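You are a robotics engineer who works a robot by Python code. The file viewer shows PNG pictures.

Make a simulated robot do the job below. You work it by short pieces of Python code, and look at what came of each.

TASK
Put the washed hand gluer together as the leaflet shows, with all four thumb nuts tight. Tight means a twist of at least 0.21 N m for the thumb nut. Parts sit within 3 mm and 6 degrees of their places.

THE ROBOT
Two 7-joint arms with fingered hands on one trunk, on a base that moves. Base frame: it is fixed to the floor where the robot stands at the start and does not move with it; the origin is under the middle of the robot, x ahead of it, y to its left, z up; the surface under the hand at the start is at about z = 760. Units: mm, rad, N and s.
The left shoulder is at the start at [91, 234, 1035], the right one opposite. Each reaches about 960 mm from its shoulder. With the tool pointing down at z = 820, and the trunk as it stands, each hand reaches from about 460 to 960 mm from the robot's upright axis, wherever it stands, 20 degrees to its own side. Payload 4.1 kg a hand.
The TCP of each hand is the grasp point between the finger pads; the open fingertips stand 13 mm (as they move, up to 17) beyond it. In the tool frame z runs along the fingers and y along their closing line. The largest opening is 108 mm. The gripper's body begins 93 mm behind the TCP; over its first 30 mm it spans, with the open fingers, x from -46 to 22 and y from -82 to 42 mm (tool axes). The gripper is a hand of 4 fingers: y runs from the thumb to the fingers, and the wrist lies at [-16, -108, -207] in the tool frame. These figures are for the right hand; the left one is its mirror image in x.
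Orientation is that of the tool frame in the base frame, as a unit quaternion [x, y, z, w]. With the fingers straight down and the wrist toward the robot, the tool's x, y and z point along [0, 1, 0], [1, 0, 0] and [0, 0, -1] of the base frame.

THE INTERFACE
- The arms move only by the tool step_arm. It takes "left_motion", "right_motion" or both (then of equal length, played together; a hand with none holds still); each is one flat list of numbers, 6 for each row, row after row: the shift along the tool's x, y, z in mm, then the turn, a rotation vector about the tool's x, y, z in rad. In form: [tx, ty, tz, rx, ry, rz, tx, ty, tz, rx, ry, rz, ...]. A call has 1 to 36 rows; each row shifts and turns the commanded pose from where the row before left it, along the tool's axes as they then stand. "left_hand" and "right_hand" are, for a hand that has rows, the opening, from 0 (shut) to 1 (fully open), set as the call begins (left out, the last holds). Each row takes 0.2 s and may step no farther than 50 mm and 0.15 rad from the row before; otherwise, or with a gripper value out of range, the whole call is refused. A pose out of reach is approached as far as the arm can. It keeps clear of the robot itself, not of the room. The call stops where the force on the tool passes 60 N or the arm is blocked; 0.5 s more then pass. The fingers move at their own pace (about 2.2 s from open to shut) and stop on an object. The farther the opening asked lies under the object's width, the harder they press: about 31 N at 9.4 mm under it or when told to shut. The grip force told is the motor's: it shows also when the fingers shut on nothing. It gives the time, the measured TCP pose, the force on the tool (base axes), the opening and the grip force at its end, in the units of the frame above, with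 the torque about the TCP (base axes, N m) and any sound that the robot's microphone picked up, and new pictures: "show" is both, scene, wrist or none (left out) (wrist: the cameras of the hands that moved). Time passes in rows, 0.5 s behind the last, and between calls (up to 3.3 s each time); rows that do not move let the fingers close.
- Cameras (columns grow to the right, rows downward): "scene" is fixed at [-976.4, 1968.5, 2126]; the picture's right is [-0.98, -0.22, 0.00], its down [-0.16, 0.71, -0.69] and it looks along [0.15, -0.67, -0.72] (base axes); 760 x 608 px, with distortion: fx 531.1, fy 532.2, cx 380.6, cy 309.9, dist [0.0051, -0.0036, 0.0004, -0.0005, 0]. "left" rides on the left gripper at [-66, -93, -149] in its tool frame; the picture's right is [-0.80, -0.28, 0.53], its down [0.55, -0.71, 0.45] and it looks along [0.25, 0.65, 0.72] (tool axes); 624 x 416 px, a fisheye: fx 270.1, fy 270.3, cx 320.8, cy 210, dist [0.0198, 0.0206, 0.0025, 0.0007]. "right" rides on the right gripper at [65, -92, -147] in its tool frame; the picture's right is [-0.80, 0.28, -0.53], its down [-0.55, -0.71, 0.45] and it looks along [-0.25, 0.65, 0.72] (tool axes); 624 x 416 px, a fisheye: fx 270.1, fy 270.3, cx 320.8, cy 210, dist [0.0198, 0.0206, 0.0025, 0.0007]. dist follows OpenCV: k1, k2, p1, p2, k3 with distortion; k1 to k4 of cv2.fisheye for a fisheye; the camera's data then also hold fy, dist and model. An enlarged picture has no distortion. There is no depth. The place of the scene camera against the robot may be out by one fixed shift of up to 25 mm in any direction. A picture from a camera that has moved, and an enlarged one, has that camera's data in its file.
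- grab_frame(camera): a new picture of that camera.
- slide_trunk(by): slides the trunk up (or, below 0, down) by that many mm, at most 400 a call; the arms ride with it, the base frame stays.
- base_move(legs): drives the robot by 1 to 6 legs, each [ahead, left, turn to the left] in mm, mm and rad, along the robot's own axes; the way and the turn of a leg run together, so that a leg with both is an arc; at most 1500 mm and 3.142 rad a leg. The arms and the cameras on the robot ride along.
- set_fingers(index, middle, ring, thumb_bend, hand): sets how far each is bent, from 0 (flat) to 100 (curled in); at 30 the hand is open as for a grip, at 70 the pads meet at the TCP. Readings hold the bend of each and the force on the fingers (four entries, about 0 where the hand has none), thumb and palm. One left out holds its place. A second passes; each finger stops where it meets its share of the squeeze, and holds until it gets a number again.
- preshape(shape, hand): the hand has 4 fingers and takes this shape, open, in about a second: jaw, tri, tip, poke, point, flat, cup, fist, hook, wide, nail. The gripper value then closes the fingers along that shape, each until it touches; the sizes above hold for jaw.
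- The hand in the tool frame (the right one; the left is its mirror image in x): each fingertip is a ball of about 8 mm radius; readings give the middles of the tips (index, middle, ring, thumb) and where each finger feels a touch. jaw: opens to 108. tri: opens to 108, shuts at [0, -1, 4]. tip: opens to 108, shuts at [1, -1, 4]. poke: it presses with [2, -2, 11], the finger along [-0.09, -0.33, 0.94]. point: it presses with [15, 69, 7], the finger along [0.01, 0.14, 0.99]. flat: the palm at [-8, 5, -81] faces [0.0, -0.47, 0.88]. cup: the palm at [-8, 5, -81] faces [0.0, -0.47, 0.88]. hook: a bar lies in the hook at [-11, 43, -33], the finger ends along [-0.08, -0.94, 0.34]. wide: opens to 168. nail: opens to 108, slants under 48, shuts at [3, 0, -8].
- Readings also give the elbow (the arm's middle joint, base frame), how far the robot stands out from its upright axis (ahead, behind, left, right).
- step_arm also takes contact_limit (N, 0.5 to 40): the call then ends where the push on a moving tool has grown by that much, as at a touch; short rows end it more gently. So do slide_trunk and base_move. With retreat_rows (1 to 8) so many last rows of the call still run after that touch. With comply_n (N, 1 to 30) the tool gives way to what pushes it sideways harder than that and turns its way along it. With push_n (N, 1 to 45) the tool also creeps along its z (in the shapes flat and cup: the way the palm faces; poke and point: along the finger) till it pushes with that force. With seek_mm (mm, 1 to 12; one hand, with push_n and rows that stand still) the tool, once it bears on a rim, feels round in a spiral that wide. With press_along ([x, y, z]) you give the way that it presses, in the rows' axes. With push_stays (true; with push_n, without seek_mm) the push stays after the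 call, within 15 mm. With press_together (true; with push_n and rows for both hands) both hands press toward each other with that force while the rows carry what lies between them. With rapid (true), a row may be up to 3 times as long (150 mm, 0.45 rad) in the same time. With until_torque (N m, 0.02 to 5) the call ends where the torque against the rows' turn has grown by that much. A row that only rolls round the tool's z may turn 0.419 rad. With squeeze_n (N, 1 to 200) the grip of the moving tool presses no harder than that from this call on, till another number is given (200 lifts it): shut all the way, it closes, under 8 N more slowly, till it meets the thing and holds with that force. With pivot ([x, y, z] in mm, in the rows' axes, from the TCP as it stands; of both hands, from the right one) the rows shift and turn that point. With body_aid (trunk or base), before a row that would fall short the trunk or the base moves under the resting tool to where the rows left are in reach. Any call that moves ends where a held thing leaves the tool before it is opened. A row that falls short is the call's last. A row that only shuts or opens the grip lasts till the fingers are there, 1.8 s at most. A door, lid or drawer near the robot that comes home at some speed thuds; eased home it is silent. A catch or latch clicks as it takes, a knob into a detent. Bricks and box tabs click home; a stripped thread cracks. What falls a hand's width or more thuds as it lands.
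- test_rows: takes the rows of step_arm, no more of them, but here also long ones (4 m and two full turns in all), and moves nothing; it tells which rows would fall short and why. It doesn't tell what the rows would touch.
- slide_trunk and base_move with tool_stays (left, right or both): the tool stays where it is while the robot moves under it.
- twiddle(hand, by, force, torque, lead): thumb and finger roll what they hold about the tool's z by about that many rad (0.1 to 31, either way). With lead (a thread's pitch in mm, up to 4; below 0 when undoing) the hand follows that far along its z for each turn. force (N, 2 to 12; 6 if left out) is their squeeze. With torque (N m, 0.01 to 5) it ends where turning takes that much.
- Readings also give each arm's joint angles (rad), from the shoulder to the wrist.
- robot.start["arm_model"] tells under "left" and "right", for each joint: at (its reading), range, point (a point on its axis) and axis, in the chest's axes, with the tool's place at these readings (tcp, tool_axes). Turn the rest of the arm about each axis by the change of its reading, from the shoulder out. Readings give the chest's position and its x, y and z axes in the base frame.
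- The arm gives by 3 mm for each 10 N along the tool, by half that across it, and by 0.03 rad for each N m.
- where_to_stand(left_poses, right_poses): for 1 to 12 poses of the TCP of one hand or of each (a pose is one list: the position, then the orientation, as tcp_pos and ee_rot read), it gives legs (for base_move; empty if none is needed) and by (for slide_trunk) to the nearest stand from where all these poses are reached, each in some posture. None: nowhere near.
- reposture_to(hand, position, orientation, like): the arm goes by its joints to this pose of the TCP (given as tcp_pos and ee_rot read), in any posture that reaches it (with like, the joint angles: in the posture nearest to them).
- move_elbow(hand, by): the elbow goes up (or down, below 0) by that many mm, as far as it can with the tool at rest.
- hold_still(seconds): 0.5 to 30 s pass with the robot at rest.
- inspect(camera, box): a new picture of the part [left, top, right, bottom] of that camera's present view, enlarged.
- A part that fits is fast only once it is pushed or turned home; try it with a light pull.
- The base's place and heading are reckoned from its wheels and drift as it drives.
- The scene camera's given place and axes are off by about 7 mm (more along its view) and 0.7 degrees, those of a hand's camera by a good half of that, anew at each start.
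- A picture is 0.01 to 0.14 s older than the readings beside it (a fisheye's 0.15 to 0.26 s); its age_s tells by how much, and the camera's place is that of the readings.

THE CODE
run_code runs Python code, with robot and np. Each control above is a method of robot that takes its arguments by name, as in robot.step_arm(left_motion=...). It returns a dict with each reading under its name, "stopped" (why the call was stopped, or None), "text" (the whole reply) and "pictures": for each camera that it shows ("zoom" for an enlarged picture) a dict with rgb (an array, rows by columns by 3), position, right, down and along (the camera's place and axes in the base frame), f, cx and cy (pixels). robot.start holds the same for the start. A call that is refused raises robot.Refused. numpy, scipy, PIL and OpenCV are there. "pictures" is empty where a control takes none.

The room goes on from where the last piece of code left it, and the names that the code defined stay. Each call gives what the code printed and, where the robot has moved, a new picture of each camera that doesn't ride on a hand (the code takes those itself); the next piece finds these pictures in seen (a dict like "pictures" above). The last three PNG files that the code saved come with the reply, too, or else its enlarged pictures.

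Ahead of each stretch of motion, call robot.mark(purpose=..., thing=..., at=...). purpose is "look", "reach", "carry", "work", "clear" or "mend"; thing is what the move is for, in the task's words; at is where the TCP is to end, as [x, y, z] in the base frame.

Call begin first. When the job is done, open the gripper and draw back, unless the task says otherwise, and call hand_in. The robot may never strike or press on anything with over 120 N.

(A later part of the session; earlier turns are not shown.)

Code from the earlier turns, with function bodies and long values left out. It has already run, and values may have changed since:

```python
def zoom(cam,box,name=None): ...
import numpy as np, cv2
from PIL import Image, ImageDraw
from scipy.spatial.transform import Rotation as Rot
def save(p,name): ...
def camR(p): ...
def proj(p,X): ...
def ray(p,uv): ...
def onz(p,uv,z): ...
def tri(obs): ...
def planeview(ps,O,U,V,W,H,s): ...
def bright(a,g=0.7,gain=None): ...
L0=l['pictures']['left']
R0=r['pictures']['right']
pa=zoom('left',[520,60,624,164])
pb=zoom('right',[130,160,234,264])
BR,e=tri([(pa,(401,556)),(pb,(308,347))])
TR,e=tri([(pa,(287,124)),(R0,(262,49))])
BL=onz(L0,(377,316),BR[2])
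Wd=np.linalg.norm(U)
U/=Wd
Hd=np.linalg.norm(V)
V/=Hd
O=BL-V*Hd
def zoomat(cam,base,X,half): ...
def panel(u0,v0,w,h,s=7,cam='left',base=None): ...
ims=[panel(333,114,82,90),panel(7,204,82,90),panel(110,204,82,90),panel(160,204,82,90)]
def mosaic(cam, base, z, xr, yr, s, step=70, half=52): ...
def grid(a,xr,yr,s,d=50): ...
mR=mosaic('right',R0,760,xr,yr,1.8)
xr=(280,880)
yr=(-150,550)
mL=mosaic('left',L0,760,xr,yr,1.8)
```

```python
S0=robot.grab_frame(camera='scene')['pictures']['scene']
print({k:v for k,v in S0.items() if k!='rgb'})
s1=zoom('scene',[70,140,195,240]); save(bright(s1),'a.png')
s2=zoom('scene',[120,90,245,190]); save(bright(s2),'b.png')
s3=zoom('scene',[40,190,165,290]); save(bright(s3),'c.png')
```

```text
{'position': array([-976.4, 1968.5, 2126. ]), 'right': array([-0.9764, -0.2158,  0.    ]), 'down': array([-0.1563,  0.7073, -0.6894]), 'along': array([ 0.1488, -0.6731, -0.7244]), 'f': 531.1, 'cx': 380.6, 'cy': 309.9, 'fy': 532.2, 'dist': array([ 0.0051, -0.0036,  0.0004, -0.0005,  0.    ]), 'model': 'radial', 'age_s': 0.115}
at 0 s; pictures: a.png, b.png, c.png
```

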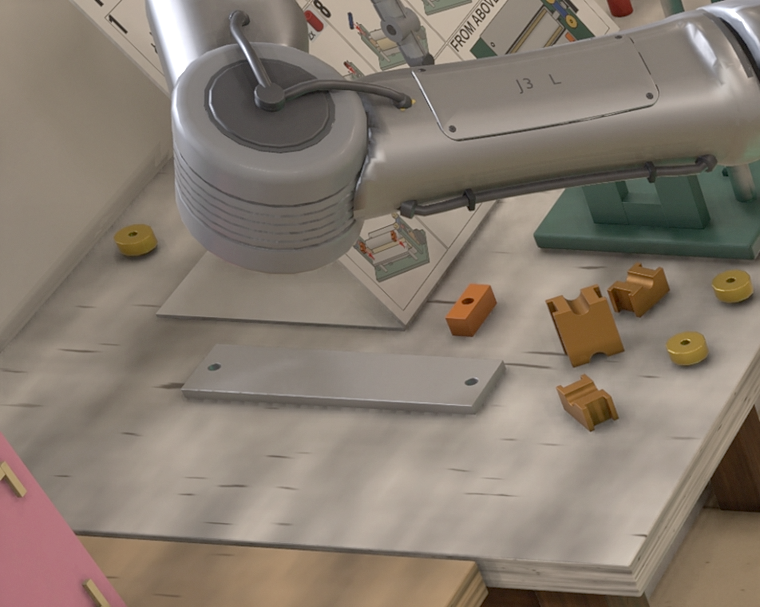

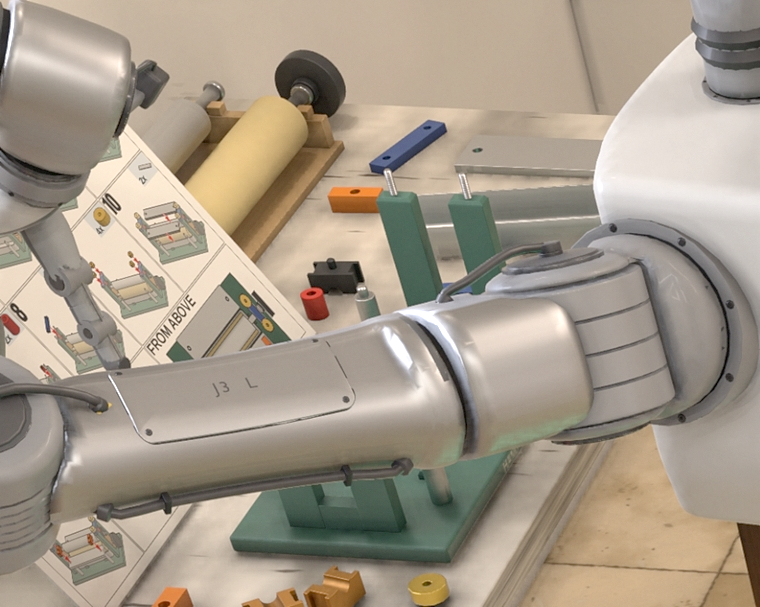

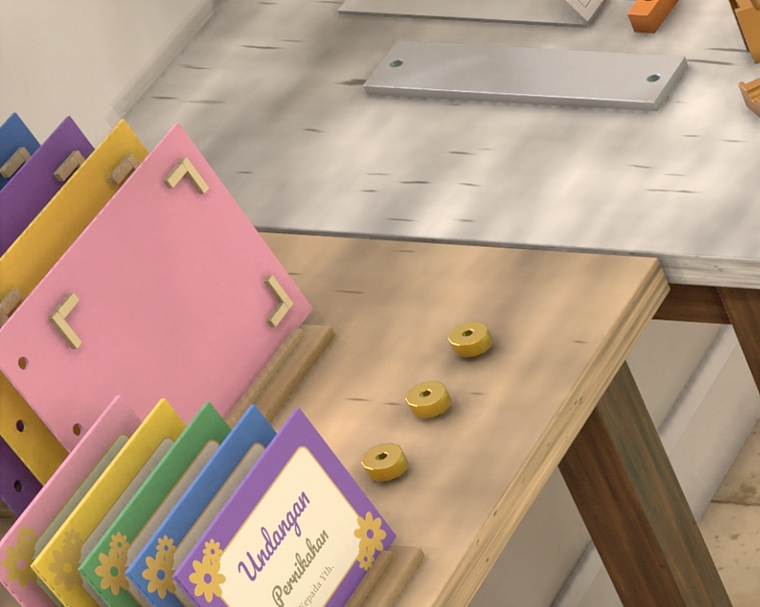

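```python
lib2 = r'''
from scipy.optimize import least_squares
AM=robot.start['arm_model']
def fk(hand,q,chest=None,full=False):
    m=AM[hand]; R=np.eye(3); t=np.zeros(3); pts=[]; axs=[]
    for i in range(7):
        a=np.array(m['axis'][i]); a=a/np.linalg.norm(a); p=np.array(m['point'][i])
        pts.append(R@p+t); axs.append(R@a)
        Ri=Rot.from_rotvec(a*(q[i]-m['at'][i])).as_matrix()
        t=R@(p-Ri@p)+t; R=R@Ri
    P=R@np.array(m['tcp'])+t; T=R@np.array(m['tool_axes']).T
    pts=np.array(pts); axs=np.array(axs)
    if chest is not None:
        c,C=chest; P=C@P+c; T=C@T; pts=pts@C.T+c; axs=axs@C.T
    return (P,T,pts,axs) if full else (P,T)
def chest_of(r): return (np.array(r['chest position'],float),np.array(r['chest axes'],float).T)
def ik(hand,P,T,chest,q0,iters=80):
    q=np.array(q0,float); rg=np.array(AM[hand]['range']); mid=rg.mean(1); hw=(rg[:,1]-rg[:,0])/2
    for it in range(iters):
        p,t,pts,axs=fk(hand,q,chest,True)
        e=np.r_[(P-p)/300,Rot.from_matrix(T@t.T).as_rotvec()]
        J=np.vstack([np.cross(axs,p-pts).T/300,axs.T])
        Jp=J.T@np.linalg.inv(J@J.T+1e-3*np.eye(6))
        x=(q-mid)/hw
        dq=Jp@e+(np.eye(7)-Jp@J)@(-0.15*x**5)*(it<iters-10)
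        dq*=min(1,0.3/max(np.abs(dq).max(),1e-9))
        q=np.clip(q+dq,rg[:,0]+0.02,rg[:,1]-0.02)
    p,t=fk(hand,q,chest)
    return q,np.linalg.norm(P-p),np.linalg.norm(Rot.from_matrix(T@t.T).as_rotvec()),np.minimum(q-rg[:,0],rg[:,1]-q).min()
def Rdown(yaw):
    # yaw (deg) = direction of the tool's y in the base frame
    a=np.radians(yaw); y=np.array([np.cos(a),np.sin(a),0]); z=np.array([0,0,-1.]); return np.stack([np.cross(y,z),y,z],1)
def quat(T): return Rot.from_matrix(T).as_quat()
'''
open('lib2.py','w').write(lib2); exec(lib2)
st=robot.start; ch=chest_of(st)
for h in ('left','right'):
    print(fk(h,st[h+'_joint angles'],ch)[0], st[h+'_tcp_pos'])
    print(np.round(fk(h,st[h+'_joint angles'],ch,True)[2]))
for n,uv,z in [('orange hole',(468,300),776),('plate hole near',(471,381),766),('plate hole far',(214,367),766),('nut far',(134,234),771),('nut a',(731,279),771),('nut b',(686,341),771),('short1',(638,280),778),('tall',(578,300),803),('short2',(588,395),778),('leaflet BL',(405,327),760),('leaflet foot',(157,315),760),('table corner',(637,570),760)]:
    print(n,np.round(onz(s1,uv,z),1))
print(onz(L0,(402,336),776))
for uv in [(262,600),(320,346),(330,300),(330,250),(250,250),(420,210),(570,218),(210,345),(182,357),(620,300)]:
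    print(uv,np.round(onz(S0,uv,0)),np.round(onz(S0,uv,760)))
```

```text
[519.64231923 208.20900396 974.13756025] [520.5, 207.4, 973.5]
[[  71.  166. 1018.]
 [  92.  234. 1034.]
 [ 154.  330. 1050.]
 [ 322.  534. 1101.]
 [ 383.  454. 1145.]
 [ 411.  225. 1181.]
 [ 444.  224. 1137.]]
[ 479.30287142 -321.6497189  1040.9692744 ] [482.9, -324.0, 1039.2]
[[  71. -165. 1018.]
 [  89. -236. 1027.]
 [ 124. -345. 1038.]
 [ 229. -589. 1084.]
 [ 298. -539. 1153.]
 [ 370. -338. 1248.]
 [ 404. -338. 1204.]]
orange hole [478.8 215.3 776. ]
plate hole near [435.2 295.  766. ]
plate hole far [625.1 319.3 766. ]
nut far [775.5 183.3 771. ]
nut a [307.4 141.6 771. ]
nut b [302.9 222.3 771. ]
short1 [367.3 167.1 778. ]
tall [372.4 233.2 803. ]
short2 [333.2 307.3 778. ]
leaflet BL [523.4 236.3 760. ]
leaflet foot [710.5 261.8 760. ]
table corner [220.8 461.9 760. ]
[487.63128019 223.26919952 776.        ]
(262, 600) [-432. 1506.    0.] [-627. 1671.  760.]
(320, 346) [-288.  313.    0.] [-534.  905.  760.]
(330, 300) [-245.  -20.    0.] [-507.  691.  760.]
(330, 250) [-124. -438.    0.] [-429.  422.  760.]
(250, 250) [ 360. -331.    0.] [-118.  491.  760.]
(420, 210) [-599. -968.    0.] [-734.   82.  760.]
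(570, 218) [-1582. -1095.     0.] [-1365.     0.   760.]
(210, 345) [272. 430.   0.] [-174.  980.  760.]
(182, 357) [377. 534.   0.] [-107. 1047.  760.]
(620, 300) [-1838.  -372.     0.] [-1530.   464.   760.]
at 0 s; pictures: none, as the robot has not moved
```

```python
import time
t0=time.time()
q0={h:np.array(st[h+'_joint angles']) for h in ('left','right')}
def path_ik(h,P,yaw,chest,n=6,yaw0=0,P0=None,qs=None):
    q=q0[h] if qs is None else qs
    p0,_=fk(h,q,chest)
    for s in np.linspace(0,1,n+1)[1:]:
        q,e1,e2,m=ik(h,p0+(np.array(P)-p0)*s,Rdown(yaw0+(yaw-yaw0)*s),chest,q,iters=15 if s<1 else 40)
    return q,e1,e2,m
for dz in (0,150):
  chest=(np.array([4,0,1017.+dz]),np.eye(3))
  for z in (790,960):
    print('dz',dz,'z',z)
    for yaw in (-90,-45,0,45,90):
        row=[]
        for x in (350,450,550,650,750,850):
            q,e1,e2,m=path_ik('left',[x,130,z],yaw,chest,n=4)
            row.append('%5.2f'%m if e1<2 and e2<0.02 else '  -- ')
        print('  yaw',yaw,' '.join(row))
print(time.time()-t0)
```

```text
dz 0 z 790
  yaw -90   --    --    --    --    --    -- 
  yaw -45   --   0.21  0.24   --    --    -- 
  yaw 0   --   0.10  0.41  0.75  0.87  0.48
  yaw 45  0.07  0.31  0.49  0.54  0.61  0.48
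  yaw 90  0.31  0.42  0.38  0.33  0.28   -- 
dz 0 z 960
  yaw -90   --    --    --    --    --    -- 
  yaw -45  0.04  0.31  0.13   --    --    -- 
  yaw 0   --   0.22  0.50  0.72  0.68  0.34
  yaw 45  0.13  0.37  0.41  0.44  0.48  0.35
  yaw 90  0.30  0.27  0.25  0.21  0.12   -- 
dz 150 z 790
  yaw -90  0.29   --    --    --    --    -- 
  yaw -45  0.04  0.32  0.51   --    --    -- 
  yaw 0   --   0.21  0.37  0.51  0.73  0.45
  yaw 45  0.24  0.44  0.54  0.63  0.75   -- 
  yaw 90  0.48  0.46  0.43  0.41  0.35   -- 
dz 150 z 960
  yaw -90   --    --    --    --    --    -- 
  yaw -45   --   0.21  0.22   --    --    -- 
  yaw 0   --   0.10  0.41  0.75  0.85  0.47
  yaw 45  0.06  0.30  0.49  0.53  0.60  0.49
  yaw 90  0.30  0.41  0.36  0.32  0.26   -- 
9.0799880027771
at 0 s; pictures: none, as the robot has not moved
```

```python
poses={'left':[('short1',[376,177,772],-5),('Lslot',[404,96,850],96),('Lslot+',[404,96,960],96),('Rslot',[432,-168,850],96),('Rslot+',[432,-168,960],96),('short2',[342,317,772],45),('tall',[381,243,795],-45),('tall135',[381,243,795],135),('nut a',[316,151,766],45),('plateL',[540,320,768],97),('plF',[360,-43,840],6),('plB',[476,-30,840],6)],
'right':[('tray',[470,-370,780],-70),('mid',[418,-36,790],6),('mid+',[418,-36,960],6),('yel',[737,-345,800],6),('steel',[805,-335,800],6),('tallR',[375,-275,795],6),('Rslot',[432,-168,860],-84),('Lslot+',[404,96,960],-84),('bar2',[650,-470,766],-5),('plateR',[490,-495,768],-84),('plF',[360,-43,840],6)]}
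for (bx,by,dz) in [(-100,-30,0),(-140,-30,0),(-140,-30,-80)]:
    chest=(np.array([4+bx,by,1017.+dz]),np.eye(3))
    print(bx,by,dz)
    for h in poses:
        out=[]
        for n,P,yaw in poses[h]:
            q,e1,e2,m=path_ik(h,P,yaw,chest,n=4)
            out.append('%s %s'%(n,'%.2f'%m if e1<2 and e2<0.02 else '--(%.0f)'%e1))
        print('  ',h,'; '.join(out))
```

```text
-100 -30 0
   left short1 0.15; Lslot 0.34; Lslot+ 0.24; Rslot 0.17; Rslot+ 0.06; short2 0.12; tall --(10); tall135 0.30; nut a 0.15; plateL 0.36; plF 0.40; plB 0.67
   right tray 0.38; mid 0.46; mid+ 0.55; yel --(1); steel --(22); tallR 0.16; Rslot 0.35; Lslot+ 0.18; bar2 0.23; plateR 0.39; plF 0.30
-140 -30 0
   left short1 0.27; Lslot 0.32; Lslot+ 0.23; Rslot 0.10; Rslot+ --(4); short2 0.24; tall --(12); tall135 0.28; nut a 0.25; plateL 0.37; plF 0.50; plB 0.71
   right tray 0.41; mid 0.58; mid+ 0.65; yel --(10); steel --(298); tallR 0.29; Rslot 0.34; Lslot+ 0.14; bar2 0.10; plateR 0.42; plF 0.41
-140 -30 -80
   left short1 0.28; Lslot 0.26; Lslot+ 0.13; Rslot 0.02; Rslot+ --(34); short2 0.25; tall --(10); tall135 0.20; nut a 0.24; plateL 0.30; plF 0.54; plB 0.67
   right tray 0.36; mid 0.60; mid+ 0.61; yel --(10); steel --(288); tallR 0.31; Rslot 0.28; Lslot+ 0.04; bar2 0.09; plateR 0.35; plF 0.45
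at 0 s; pictures: none, as the robot has not moved
```

```python
lib3 = r'''
import time, pickle
from scipy.ndimage import map_coordinates
from scipy.spatial.transform import Slerp
def unit(v): v=np.asarray(v,float); return v/np.linalg.norm(v)
def pose_of(r,h): return np.array(r[h+'_tcp_pos'],float), Rot.from_quat(r[h+'_ee_rot']).as_matrix()
NOM={'left':(np.array([-66,-93,-149.]),np.array([[-0.80,-0.28,0.53],[0.55,-0.71,0.45],[0.25,0.65,0.72]])),
     'right':(np.array([65,-92,-147.]),np.array([[-0.80,0.28,-0.53],[-0.55,-0.71,0.45],[-0.25,0.65,0.72]]))}
CAL={'left':np.zeros(6),'right':np.zeros(6),'scene':np.zeros(6)}   # shift (camera axes), turn (camera axes)
def fix(p,cal=None):
    # corrected copy of a picture's camera data
    c=CAL[p['cam']] if cal is None else cal
    R0_=np.array(p['R0']); q=dict(p)
    q['position']=np.array(p['pos0'])+R0_.T@c[:3]
    R=(R0_.T@Rot.from_rotvec(c[3:]).as_matrix())
    if 'Rv' in p: R=R@p['Rv']
    q['right'],q['down'],q['along']=R[:,0],R[:,1],R[:,2]
    return q
def tag(p,cam):
    p=dict(p); p['cam']=cam; p['pos0']=np.array(p['position'],float)
    u,s,vt=np.linalg.svd(camR(p)); p['R0']=u@vt; p['stand']=STAND[0]
    return fix(p)
STAND=[0]
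def frame(cam): return tag(robot.grab_frame(camera=cam)['pictures'][cam],cam)
def zoom(cam,box): return tag(robot.inspect(camera=cam,box=[int(b) for b in box])['pictures']['zoom'],cam)
def virt(p,X,size,n=700,up=(0,0,1)):
    # pinhole view from the same place, centred on X, 'size' mm wide at X
    d=np.array(X,float)-p['position']; D=np.linalg.norm(d); z=d/D
    x=np.cross(z,np.array(up,float))
    if np.linalg.norm(x)<0.2: x=np.cross(z,[1,0,0])
    x=unit(x); y=np.cross(z,x); f=n*D/size
    uu,vv=np.meshgrid(np.arange(n),np.arange(n))
    dirs=((uu.reshape(-1,1)-n/2)/f)*x+((vv.reshape(-1,1)-n/2)/f)*y+z
    q=proj(p,p['position']+dirs*D).astype(np.float32)
    im=cv2.remap(np.asarray(p['rgb']).astype(np.uint8),q[:,0].reshape(n,n),q[:,1].reshape(n,n),cv2.INTER_CUBIC)
    Rv=camR(p)@np.stack([x,y,z],1)
    return dict(rgb=im,position=p['position'],right=x,down=y,along=z,f=f,cx=n/2,cy=n/2,cam=p['cam'],pos0=p['pos0'],R0=p['R0'],Rv=Rv,stand=p['stand'])
def look(cam,X,size,n=700,up=(0,0,1),base=None):
    base=frame(cam) if base is None else base
    X=np.array(X,float); d=X-base['position']; z=unit(d); x=np.cross(z,np.array(up,float))
    if np.linalg.norm(x)<0.2: x=np.cross(z,[1,0,0])
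    x=unit(x); y=np.cross(z,x)
    C=[X+size/2*(a*x+b*y) for a,b in [(-1,-1),(-1,1),(1,-1),(1,1)]]
    q=proj(base,C); H,W=base['rgb'].shape[:2]
    c=proj(base,X)[0]; hw=(q.max(0)-q.min(0))/2*(0.8 if cam!='scene' else 1.0)
    b=[np.clip(c[0]-hw[0],0,W-12),np.clip(c[1]-hw[1],0,H-12),np.clip(c[0]+hw[0],12,W),np.clip(c[1]+hw[1],12,H)]
    return virt(zoom(cam,b),X,size,n,up)
def ticks(a,d=50):
    im=Image.fromarray(np.asarray(a)); dr=ImageDraw.Draw(im); W,H=im.size
    for u in range(0,W,d):
        dr.line([(u,0),(u,6)],fill=(255,0,255)); 
        if u%(2*d)==0: dr.text((u+2,6),str(u),fill=(255,0,255))
    for v in range(0,H,d):
        dr.line([(0,v),(6,v)],fill=(255,0,255)); 
        if v%(2*d)==0: dr.text((8,v),str(v),fill=(255,0,255))
    return np.array(im)
def draw(p,segs=(),pts=(),col=(0,255,255),img=None,g=0.75):
    a=bright(p,g=g) if img is None else img.copy(); a=np.ascontiguousarray(a); p=fix(p) if 'pos0' in p else p
    for s in segs:
        q=proj(p,np.array(s)); 
        if np.abs(q).max()<1e5: cv2.polylines(a,[np.round(q*16).astype(np.int32)],False,col,1,cv2.LINE_AA,4)
    for X in pts:
        q=proj(p,X)[0]
        if np.abs(q).max()<1e5:
            u,v=np.round(q*16).astype(int)
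            cv2.line(a,(u-80,v),(u+80,v),col,1,cv2.LINE_AA,4); cv2.line(a,(u,v-80),(u,v+80),col,1,cv2.LINE_AA,4)
    return a
def circ(c,r,n=(0,0,1),k=40):
    n=unit(n); a=unit(np.cross(n,[1,0,0] if abs(n[0])<0.9 else [0,1,0])); b=np.cross(n,a); t=np.linspace(0,2*np.pi,k+1)[:,None]
    return np.array(c,float)+r*(np.cos(t)*a+np.sin(t)*b)
def tile(ims,cols=2):
    ims=list(ims)
    while len(ims)%cols: ims.append(np.zeros_like(ims[0]))
    return np.vstack([np.hstack(ims[i:i+cols]) for i in range(0,len(ims),cols)])
def survey(cam,step=90,ur=(0,624),vr=(0,416)):
    out=[]
    for u in range(ur[0],ur[1],step):
        for v in range(vr[0],vr[1],step):
            try: out.append(zoom(cam,[max(0,u-6),max(0,v-6),min(624,u+step+6),min(416,v+step+6)]))
            except Exception as ex: pass
    return out
'''
open('lib3.py','w').write(lib3); exec(lib3)
t0=time.time()
L0=frame('left'); R0=frame('right')
SV={}
SV['L0']=survey('left',ur=(264,624)); SV['R0']=survey('right',ur=(0,360))
print(time.time()-t0)
vR=look('right',[432,-168,850],200,900,up=(1,0,0)); vL=look('left',[404,96,850],200,900,up=(1,0,0))
save(ticks(bright(vR)),'a.png'); save(ticks(bright(vL)),'b.png')
```

```text
33.27977108955383
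at 0 s; pictures: a.png, b.png
```

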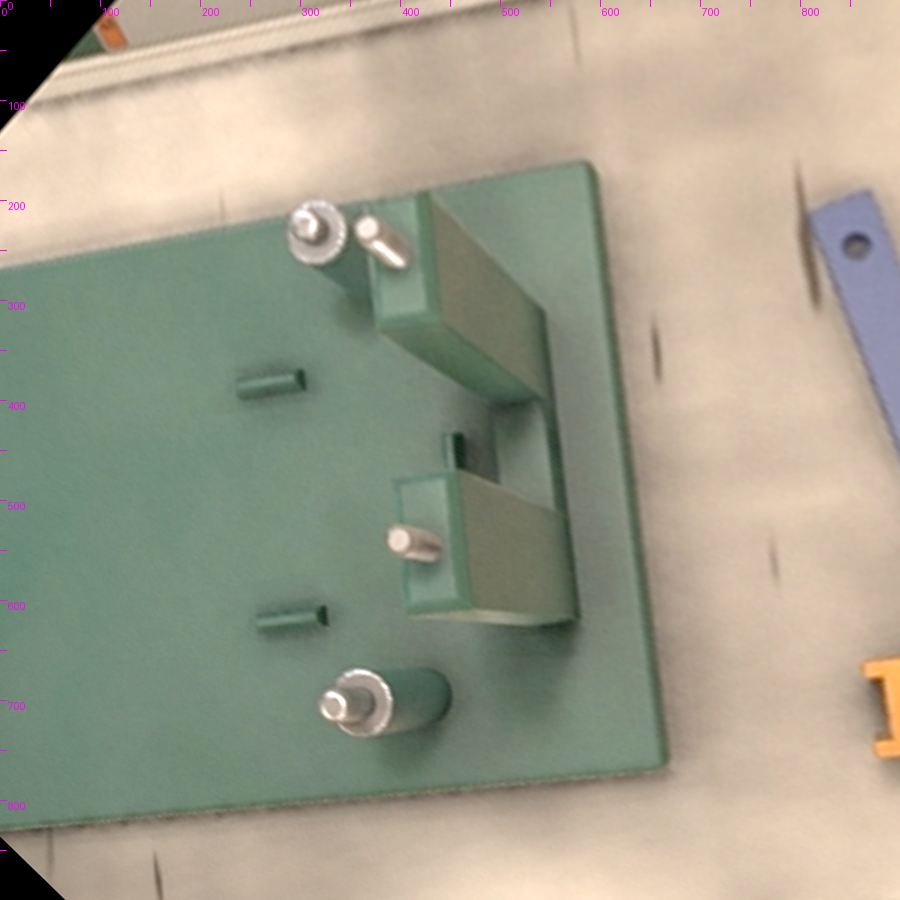

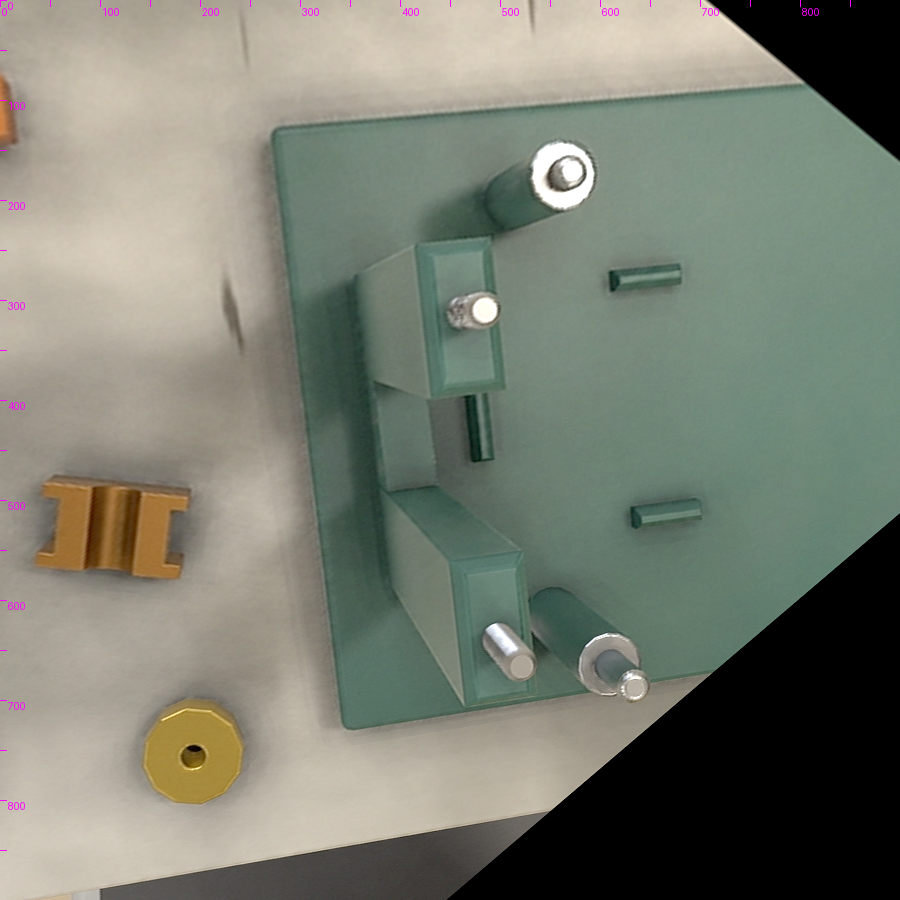

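```python
robot.mark(purpose="reach",thing="lower bearing block",at=[382,176,973])
r=robot.base_move(legs=[[-115,-83,0.114]])
print(r['text']); STAND[0]=1
L1=frame('left'); R1=frame('right')
save(bright(L1),'a.png'); save(bright(R1),'b.png')
```

```text
t: 2.0
left_tcp_pos: [385.8, 173.1, 973.1]
left_ee_rot: [0.666, 0.746, -0.001, -0.001]
left_wrist_force: [-0.2, -0.8, 0.2]
left_moment: [0.0, -0.02, 0.0]
left_width: 107.7
left_finger_force: 0.0
left_shape: jaw
left_bend: [30.0, 30.0, 30.0, 30.0]
left_finger forces: [0.0, 0.0, 0.0, 0.1, 0.0, 0.0]
left_fingertips: [[-9.1, 61.4, 3.6], [10.3, 61.7, 4.3], [27.6, 61.4, 0.5], [7.1, -61.1, 2.4]]
left_joint angles: [1.368, 1.283, -0.768, 2.112, -1.796, 1.623, -2.04]
left_elbow: [150.1, 475.4, 1099.2]
right_tcp_pos: [406.2, -356.3, 1039.3]
right_ee_rot: [0.666, 0.746, -0.001, 0.0]
right_wrist_force: [-0.1, 0.7, -0.4]
right_moment: [0.01, 0.01, -0.01]
right_width: 107.3
right_finger_force: 0.0
right_shape: jaw
right_bend: [30.0, 30.0, 30.0, 30.0]
right_finger forces: [0.0, 0.1, 0.0, 0.0, 0.0, 0.1]
right_fingertips: [[9.0, 61.0, 4.3], [-10.3, 62.5, 3.4], [-27.6, 62.3, -0.2], [-6.7, -60.9, 1.8]]
right_joint angles: [1.019, 1.499, -0.239, 2.039, -1.625, 1.714, -2.374]
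right_elbow: [185.2, -653.3, 1086.6]
trunk travel left (down, up): [-525.0, 415.0]
robot x, y, heading: [-109.9, -92.5, 0.118]
stands out: [604.0, 289.0, 607.0, 667.0]
chest position: [-106.4, -91.2, 1017.7]
chest axes: [[0.9936, 0.1131, -0.0037], [-0.1131, 0.9936, 0.0003], [0.0037, 0.0002, 1.0]]
at 2 s; pictures: scene, a.png, b.png
```

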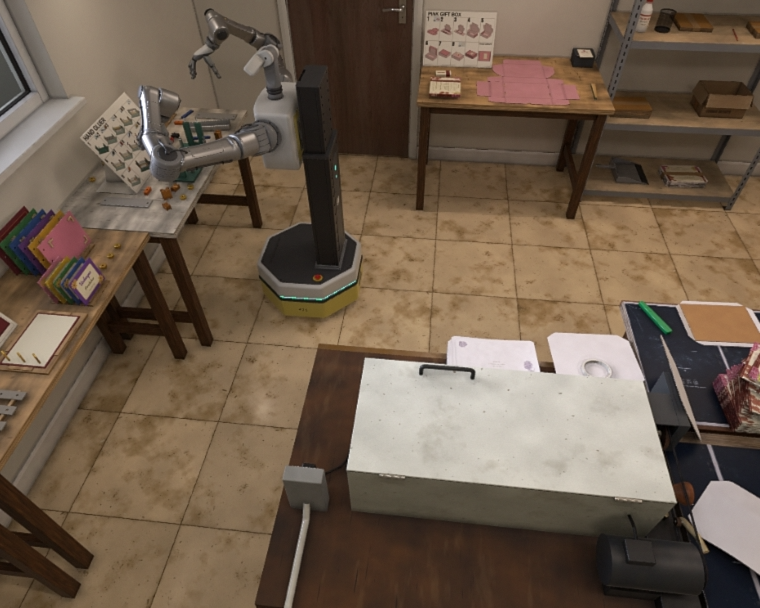

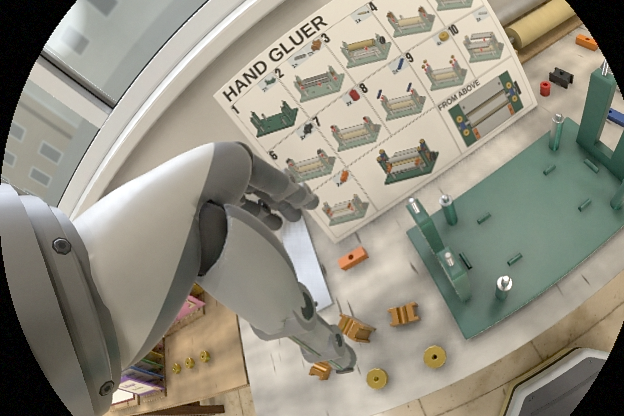

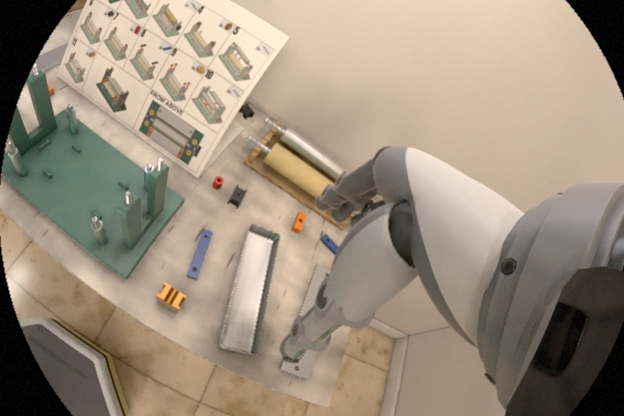

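```python
SV['L1']=survey('left',ur=(264,624)); SV['R1']=survey('right',ur=(0,360))
def crop(ps,X,size,n=300,up=(1,0,0)):
    best=None
    for p in ps:
        p=fix(p); X=np.array(X,float)
        if (X-p['position'])@p['along']<=0: continue
        q=proj(p,X)[0]; H,W=p['rgb'].shape[:2]
        sc=np.linalg.norm(proj(p,X+unit(np.cross(X-p['position'],[0.3,0.2,1]))*1.0)[0]-q)
        m=min(q[0],q[1],W-q[0],H-q[1])/sc   # margin in mm
        score=min(m,size/2)*10+sc
        if best is None or score>best[0]: best=(score,p)
    return virt(best[1],X,size,n,up)
PT={'sLB':[434,99,920],'sLF':[374,93,920],'sRB':[462,-165,920],'sRF':[402,-171,920],'pLB':[464,63,835],'pLF':[348,48,848],'pRB':[489,-126,835],'pRF':[373,-139,848]}
def sheet(names,keys,size=40,n=250,PTd=None):
    PTd=PT if PTd is None else PTd
    crops={}; ims=[]
    for k in keys:
        for nm in names:
            v=crop(SV[k],PTd[nm],size,n); crops[(k,nm)]=v
            a=np.ascontiguousarray(bright(v,g=0.8)); 
            cv2.putText(a,k+' '+nm,(2,n-5),0,0.4,(255,0,255),1)
            for t in range(0,n,25):
                cv2.line(a,(t,0),(t,8 if t%50==0 else 4),(255,0,255),1); cv2.line(a,(0,t),(8 if t%50==0 else 4,t),(255,0,255),1)
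            ims.append(a)
    return crops,tile(ims,len(names))
c1,im=sheet(['sLB','sLF','sRB','sRF'],['L0','R0','L1','R1'],size=50); save(im,'a.png')
c2,im=sheet(['pLB','pLF','pRB','pRF'],['L0','R0','L1','R1'],size=50); save(im,'b.png')
```

```text
at 2 s; pictures: a.png, b.png
```

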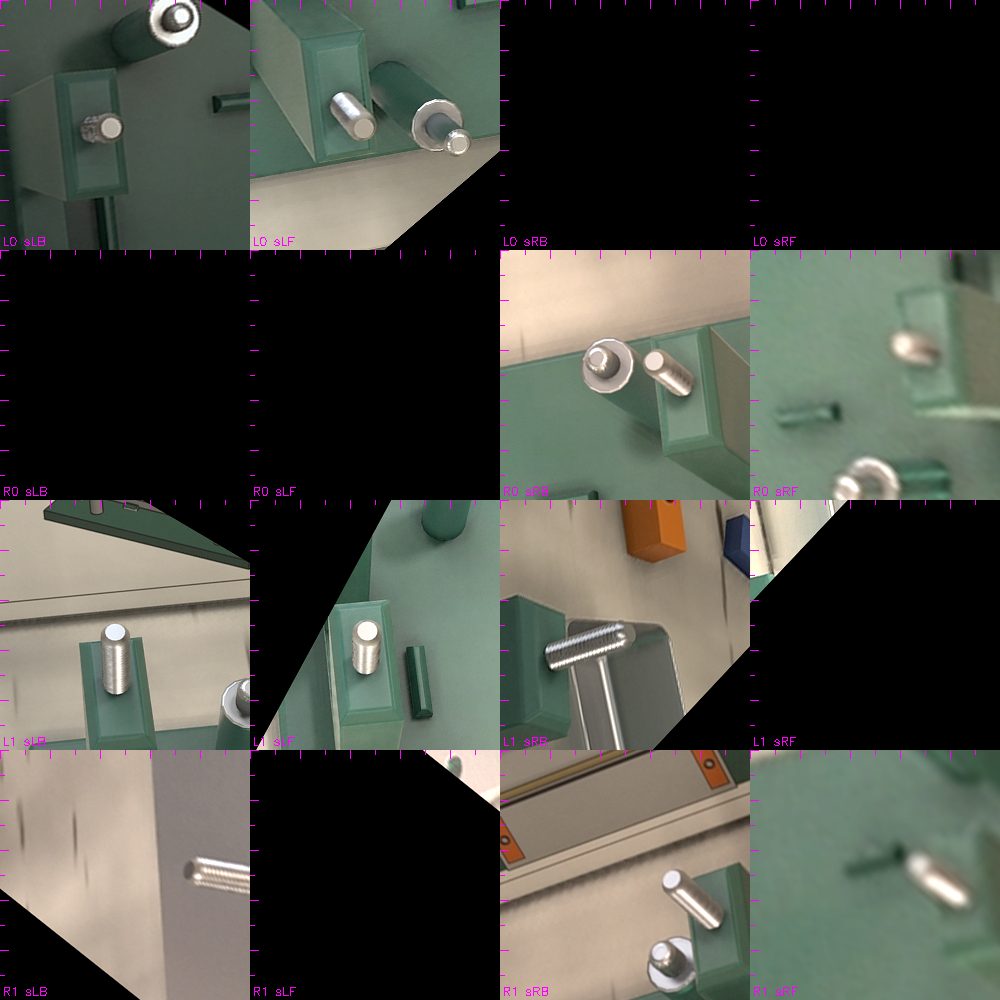

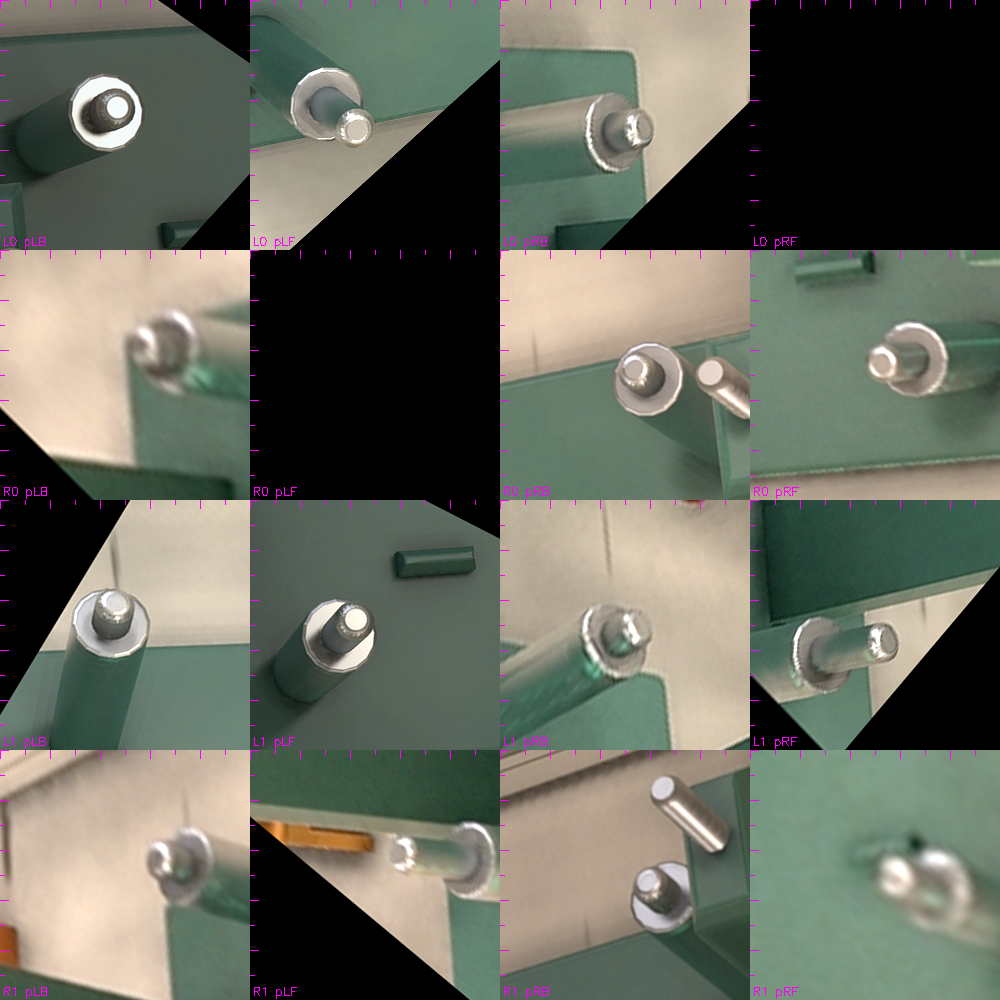

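```python
lib4 = r'''
from scipy.sparse import lil_matrix
def dcam(p,uv):
    d=camR(p)@ray(p,uv)
    return unit(p['Rv']@d if 'Rv' in p else d)
def addobs(view,p,name,uv,sig=0.0006):
    VIEWS[view]=dict(cam=p['cam'],pos0=np.array(p['pos0']),R0=np.array(p['R0']),stand=p['stand'])
    OBS[(view,name)]=(dcam(p,uv),sig)
def standT(s,par):
    # reckoned frame of a stand -> world (stand 1)
    a=par[2]; R=np.array([[np.cos(a),-np.sin(a),0],[np.sin(a),np.cos(a),0],[0,0,1]]); c=np.array([420,-36,0.])
    return R,c-R@c+np.array([par[0],par[1],0])
def w2s(X,s=None):
    R,t=standT(0,SOFF.get(STAND[0] if s is None else s,np.zeros(3))); return (np.array(X,float)-t)@R
def s2w(X,s=None):
    R,t=standT(0,SOFF.get(STAND[0] if s is None else s,np.zeros(3))); return np.array(X,float)@R.T+t
def leafX(uv): return w2s(LEAF['O']+np.array(uv)[...,:1]*LEAF['U']+np.array(uv)[...,1:2]*LEAF['V'])
def rectleaf(ps,u0,v0,w,h,s):
    st_=ps[0]['stand']; f=lambda X: w2s(X,st_)
    O_=f(LEAF['O']+LEAF['U']*u0+LEAF['V']*v0); U_=f(LEAF['O']+LEAF['U'])-f(LEAF['O']); V_=f(LEAF['O']+LEAF['V'])-f(LEAF['O'])
    C=np.array([O_+U_*a+V_*b for a in (0,w) for b in (0,h)]); best=None
    for p in ps:
        p=fix(p)
        if ((C-p['position'])@p['along']).min()<=0: continue
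        q=proj(p,C); H,W=p['rgb'].shape[:2]
        if q.min()<0 or q[:,0].max()>W or q[:,1].max()>H: continue
        sc=np.linalg.norm(q[0]-q[3])+np.linalg.norm(q[1]-q[2])
        if best is None or sc>best[0]: best=(sc,p)
    if best is None: return None
    return planeview(best[1],O_,U_,V_,w,h,s),best[1],O_,U_,V_
def gray(a): return cv2.GaussianBlur(cv2.cvtColor(a,cv2.COLOR_RGB2GRAY).astype(np.float32),(0,0),1.2)
def matchleaf(view,ps,rad=8,thr=0.8):
    n=0; s=4
    for nm,(uv,T) in TEMPL.items():
        if nm in PTS:
            d=PTS[nm]-LEAF['O']; uv=(d@LEAF['U'],d@LEAF['V'])
        hw=T.shape[0]/s/2
        o=rectleaf(ps,uv[0]-hw-rad,uv[1]-hw-rad,2*(hw+rad),2*(hw+rad),s)
        if o is None: continue
        im,p,O_,U_,V_=o
        c=cv2.matchTemplate(gray(im),T,cv2.TM_CCOEFF_NORMED); j,i=np.unravel_index(c.argmax(),c.shape)
        if c[j,i]<thr or min(i,j)<1 or i>=c.shape[1]-1 or j>=c.shape[0]-1: continue
        di=0.5*(c[j,i-1]-c[j,i+1])/(c[j,i-1]-2*c[j,i]+c[j,i+1]); dj=0.5*(c[j-1,i]-c[j+1,i])/(c[j-1,i]-2*c[j,i]+c[j+1,i])
        X=O_+U_*((i+di)/s+hw)+V_*((j+dj)/s+hw)
        addobs(view,p,nm,proj(p,X)[0],0.0004); n+=1
        if nm not in PTS: PTS[nm]=s2w(X,p['stand'])
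    return n
def bundle(vsig=(0.25,0.0008),verbose=True,extra=None):
    cnt={}
    for v,n in OBS: cnt[n]=cnt.get(n,0)+1
    names=[n for n in cnt if cnt[n]>=2 or n in ZPRI]; views=list(VIEWS); stands=sorted({VIEWS[v]['stand'] for v in views}-{1})
    ob=[(k,o) for k,o in OBS.items() if k[1] in names]
    vi=np.array([views.index(k[0]) for k,o in ob]); pi=np.array([names.index(k[1]) for k,o in ob])
    D=np.array([o[0] for k,o in ob]); sg=np.array([o[1] for k,o in ob])
    E1=np.cross(D,[0.1,0.9,0.05]); E1/=np.linalg.norm(E1,axis=1)[:,None]; E2=np.cross(D,E1)
    nv=len(views); ns=len(stands); a0=12; a1=a0+3*ns; a2=a1+6*nv; a3=a2+3
    lf=np.array([i for i,n in enumerate(names) if n.startswith('lf')],int)
    zp=[(names.index(n),z) for n,z in ZPRI.items() if n in names]
    N0=np.cross(LEAF['U'],LEAF['V'])
    x0=np.r_[CAL['left'],CAL['right'],np.ravel([SOFF.get(s,np.zeros(3)) for s in stands]),np.ravel([VOFF.get(v,np.zeros(6)) for v in views]),0,0,0,np.ravel([PTS[n] for n in names])]
    def res(x,raw=False):
        P=x[a3:].reshape(-1,3); Cs=[];Rs=[]
        for i,v in enumerate(views):
            w=VIEWS[v]; c=(x[:6] if w['cam']=='left' else x[6:12])+x[a1+6*i:a1+6*i+6]
            pos=w['pos0']+w['R0'].T@c[:3]; R=w['R0'].T@Rot.from_rotvec(c[3:]).as_matrix()
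            if w['stand']!=1:
                k=stands.index(w['stand']); Rr,t=standT(0,x[a0+3*k:a0+3*k+3]); pos=Rr@pos+t; R=Rr@R
            Cs.append(pos); Rs.append(R)
        Cs=np.array(Cs); Rs=np.array(Rs)
        d=np.einsum('nji,nj->ni',Rs[vi],P[pi]-Cs[vi]); rr=np.linalg.norm(d,axis=1); d/=rr[:,None]
        e=np.stack([(d*E1).sum(1),(d*E2).sum(1)],1)
        if raw: return e*rr[:,None]
        e=e/sg[:,None]; e=e/np.sqrt(np.sqrt(1+(e**2).sum(1)/4))[:,None]
        out=[e.ravel(),x[:12]/np.tile([3,3,3,.005,.005,.005],2),x[a0:a1]/np.tile([8,8,0.015],ns),x[a1:a2]/np.tile([vsig[0]]*3+[vsig[1]]*3,nv)]
        Q=P[lf]-LEAF['O']; out.append((Q@N0-x[a2]-x[a2+1]*(Q@LEAF['U'])-x[a2+2]*(Q@LEAF['V']))/0.1)
        out.append(np.array([(P[i,2]-z[0])/z[1] for i,z in zp]))
        if extra: out.append(extra(dict(zip(names,P)),x[:12]))
        return np.concatenate(out)
    x=x0.copy()
    for it in range(12):
        r0=res(x); J=np.empty((len(r0),len(x)))
        for j in range(len(x)):
            xx=x.copy(); xx[j]+=1e-5; J[:,j]=(res(xx)-r0)/1e-5
        H=J.T@J; dx=-np.linalg.solve(H+1e-6*np.eye(len(x)),J.T@r0); x+=dx
        if np.abs(dx).max()<0.02: break
    sd=np.sqrt(np.diag(np.linalg.inv(H+1e-6*np.eye(len(x)))))
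    CAL['left'],CAL['right']=x[:6].copy(),x[6:12].copy()
    for k,s in enumerate(stands): SOFF[s]=x[a0+3*k:a0+3*k+3].copy()
    for i,v in enumerate(views): VOFF[v]=x[a1+6*i:a1+6*i+6].copy()
    for i,n in enumerate(names): PTS[n]=x[a3+3*i:a3+3*i+3].copy(); PSD[n]=sd[a3+3*i:a3+3*i+3]
    N=unit(N0-x[a2+1]*LEAF['U']-x[a2+2]*LEAF['V']); LEAF['O']=LEAF['O']+N0*x[a2]
    LEAF['U']=unit(LEAF['U']-N*(N@LEAF['U'])); LEAF['V']=np.cross(N,LEAF['U'])
    e=np.linalg.norm(res(x,True),axis=1)
    if verbose:
        np.set_printoptions(precision=2,suppress=True,linewidth=160)
        sc=np.array([1,1,1,1e3,1e3,1e3])
        print('cal L',CAL['left']*sc,'sd',sd[:6]*sc); print('cal R',CAL['right']*sc,'sd',sd[6:12]*sc)
        for s in stands: print('stand',s,SOFF[s]*[1,1,1e3])
        for i,v in enumerate(views): print(' ',v,(vi==i).sum(),'med %.2f max %.2f'%(np.median(e[vi==i]),e[vi==i].max()),VOFF[v]*sc)
        for n in names:
            if not n.startswith('lf'): print(' ',n,PTS[n],PSD[n],'res',np.round(e[pi==names.index(n)],1))
'''
open('lib4.py','w').write(lib4); exec(lib4)
VIEWS={};OBS={};SOFF={};VOFF={};PTS={};PSD={};ZPRI={};TEMPL={}
LEAF=dict(O=O.copy(),U=U.copy(),V=V.copy())
# templates from L1 / L0
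for u in np.arange(25,410,38):
    for v in np.arange(45,290,38):
        best=None
        for key in ('L0','L1','R0'):
            o=rectleaf(SV[key],u-19,v-19,38,38,4)
            if o is None: continue
            if key=='L0' and u<70: continue
            g=gray(o[0]); 
            ev=cv2.cornerMinEigenVal(g,31,3)[40:-40,40:-40]; j,i=np.unravel_index(ev.argmax(),ev.shape)
            best=((u-19+(i+40)/4,v-19+(j+40)/4),g[j+40-36:j+40+36,i+40-36:i+40+36].copy(),ev.max()); break
        if best and best[2]>5: TEMPL['lf%d_%d'%(u,v)]=best[:2]
print(len(TEMPL))
for k in ('L0','L1','R0','R1'): print(k,matchleaf(k,SV[k],rad=14))
picks1={('L0','sLB'):(110,128),('L0','sLF'):(114,128),('R0','sRB'):(154,110),('R0','sRF'):(152,94),('L1','sLB'):(114,132),('L1','sLF'):(116,130),('L1','sRB'):(130,134),('R1','sLB'):(189,120),('R1','sRB'):(171,128),('R1','sRF'):(168,112)}
picks2={('L0','pLB'):(117,106),('L0','pLF'):(106,130),('L0','pRB'):(143,127),('R0','pLB'):(137,91),('R0','pRB'):(134,118),('R0','pRF'):(130,112),('L1','pLB'):(114,101),('L1','pLF'):(105,119),('L1','pRB'):(140,126),('L1','pRF'):(135,140),('R1','pLB'):(156,108),('R1','pLF'):(148,102),('R1','pRB'):(150,129),('R1','pRF'):(143,125)}
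for cs,pk in ((c1,picks1),(c2,picks2)):
    for (k,nm),uv in pk.items():
        addobs(k,cs[(k,nm)],nm,uv,0.001); PTS.setdefault(nm,np.array(PT[nm],float))
bundle()
for k in ('L0','L1','R0','R1'): print(k,matchleaf(k,SV[k],rad=4))
bundle()
```

```text
62
L0 45
L1 49
R0 58
R1 53
cal L [ 0.71 -0.81  2.08  5.48 -2.05 -2.31] sd [2.64 2.5  2.43 2.98 3.26 3.4 ]
cal R [-0.15  0.29 -2.39  5.71  2.68  4.05] sd [2.8  2.49 2.25 3.21 3.33 3.3 ]
stand 0 [-0.63 -1.11  0.28]
  L0 50 med 0.06 max 2.06 [ 0.04  0.11  0.24 -0.5  -0.06  0.67]
  L1 56 med 0.07 max 3.46 [-0.04 -0.11 -0.23  0.64  0.01 -0.73]
  R0 63 med 7.39 max 11.37 [ 0.01  0.13  0.03 -0.18 -0.15 -0.57]
  R1 59 med 8.76 max 11.89 [-0.01 -0.13 -0.05  0.33  0.22  0.67]
  sLB [435.66 100.11 919.72] [2.73 3.17 3.51] res [0.5 0.4 9.3]
  sLF [376.04  93.99 919.3 ] [2.45 3.08 3.46] res [0.1 0.1]
  sRB [ 462.96 -165.99  921.31] [2.89 2.63 3.52] res [5.  0.1 6.5]
  sRF [ 401.93 -172.76  925.25] [3.08 3.11 6.7 ] res [7.2 7.2]
  pLB [470.51  62.87 833.18] [2.94 3.04 4.  ] res [0.1 1.2 3.5 1.1]
  pLF [351.53  49.23 848.87] [2.42 2.97 4.02] res [2.1 2.4 3.6]
  pRB [ 490.41 -128.28  838.13] [3.03 2.48 4.07] res [0.5 0.4 1.2 2.3]
  pRF [ 373.68 -140.33  849.7 ] [2.41 2.42 3.93] res [1.8 0.5 0.6]
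L0 51
L1 52
R0 5
R1 5
cal L [ 1.04 -1.09  2.98  3.86 -2.5  -2.66] sd [2.64 2.5  2.42 2.9  3.15 3.38]
cal R [-0.13  0.37 -3.39  9.04  4.15  3.72] sd [2.8  2.48 2.24 3.07 3.26 3.27]
stand 0 [-0.92 -1.08  0.32]
  L0 56 med 0.04 max 0.39 [ 0.02  0.08  0.27 -0.59 -0.12  0.87]
  L1 59 med 0.04 max 3.01 [-0.01 -0.09 -0.25  0.69  0.06 -0.94]
  R0 63 med 6.33 max 9.67 [-0.03  0.2   0.05 -0.47 -0.28 -1.06]
  R1 59 med 6.51 max 9.13 [ 0.03 -0.2  -0.08  0.7   0.39  1.16]
  sLB [435.84 100.6  918.9 ] [2.7  3.14 3.44] res [0.  0.  7.5]
  sLF [376.4   93.99 918.92] [2.44 3.07 3.43] res [0.2 0.1]
  sRB [ 464.18 -166.48  919.9 ] [2.84 2.56 3.47] res [3.5 0.1 4.4]
  sRF [ 403.02 -173.69  924.96] [2.92 2.96 6.01] res [5.4 5.3]
  pLB [470.5   63.36 833.96] [2.9  3.02 3.99] res [0.1 0.6 3.  0.4]
  pLF [352.03  52.05 851.26] [2.38 2.88 4.01] res [0.1 0.3 5.8]
  pRB [ 490.75 -127.72  837.9 ] [3.01 2.47 4.04] res [0.4 0.6 1.2 1.2]
  pRF [ 374.18 -140.09  849.42] [2.38 2.4  3.89] res [1.1 0.3 0.3]
at 2 s; pictures: none, as the robot has not moved
```

```python
lib4=lib4.replace("e=e/sg[:,None]; e=e/np.sqrt(np.sqrt(1+(e**2).sum(1)/4))[:,None]","e=e/sg[:,None]; EE[0]=e.copy(); e=e*Wt[0][:,None]")
lib4=lib4.replace("    x=x0.copy()\n    for it in range(12):\n        r0=res(x);","    x=x0.copy(); EE=[None]; Wt=[np.ones(len(D))]\n    for it in range(10):\n        if it>=2: res(x); Wt[0]=1/np.sqrt(1+(EE[0]**2).sum(1)/4)\n        r0=res(x);")
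lib4=lib4.replace("if np.abs(dx).max()<0.02: break","if it>3 and np.abs(dx).max()<0.02: break")
open('lib4.py','w').write(lib4); exec(lib4)
bundle(verbose=False)
for k in ('L0','L1','R0','R1'): print(k,matchleaf(k,SV[k],rad=4))
bundle()
```

```text
L0 54
L1 55
R0 61
R1 61
cal L [ 3.35 -0.58  6.19  1.51 -1.72 -3.45] sd [2.63 2.48 2.4  2.76 2.79 3.29]
cal R [ 0.96 -0.98 -7.   12.05  1.91  5.4 ] sd [2.78 2.46 2.23 2.63 3.12 3.16]
stand 0 [-1.76 -1.26  0.06]
  L0 59 med 0.03 max 0.17 [ 0.03  0.22  0.22 -0.98  0.22  0.84]
  L1 62 med 0.04 max 0.26 [-0.   -0.22 -0.18  1.02 -0.26 -0.93]
  R0 66 med 0.04 max 0.80 [ 0.04  0.15  0.17 -0.58 -0.64 -0.09]
  R1 68 med 0.05 max 0.52 [-0.03 -0.16 -0.22  0.89  0.69  0.22]
  sLB [435.51  99.95 916.84] [2.68 3.12 3.33] res [0.  0.  0.1]
  sLF [376.62  93.35 917.16] [2.42 3.06 3.34] res [0.1 0.1]
  sRB [ 465.04 -165.96  916.87] [2.77 2.41 3.3 ] res [0.  0.3 0.2]
  sRF [ 406.24 -172.6   918.58] [2.47 2.45 3.56] res [0.1 0.1]
  pLB [468.77  64.96 839.64] [2.88 2.98 3.95] res [0.1 0.8 0.1 0.5]
  pLF [352.59  51.94 850.77] [2.35 2.84 3.86] res [0.2 0.  0.4]
  pRB [ 489.96 -124.36  838.83] [2.96 2.44 3.94] res [0.1 0.3 0.  0.5]
  pRF [ 373.86 -136.59  850.45] [2.36 2.37 3.83] res [0.1 0.  0.1]
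at 2 s; pictures: none, as the robot has not moved
```

```python
v1=look('left',[376,177,772],70,600,up=(1,0,0)); v0=crop(SV['L0'],w2s([376,177,772],0),70,600)
v2=look('left',[381,243,785],90,600,up=(1,0,0)); v3=look('left',[342,317,772],70,600,up=(1,0,0))
save(tile([ticks(bright(v)) for v in (v1,v0,v2,v3)]),'a.png')
w1=look('right',[375,-275,790],80,600,up=(1,0,0)); w0=crop(SV['R0'],w2s([375,-275,790],0),80,600)
w2=look('right',[470,-370,775],260,600,up=(1,0,0)); w3=look('right',[600,-240,775],110,600,up=(1,0,0))
save(tile([ticks(bright(v)) for v in (w1,w0,w2,w3)]),'b.png')
```

```text
at 2 s; pictures: a.png, b.png
```

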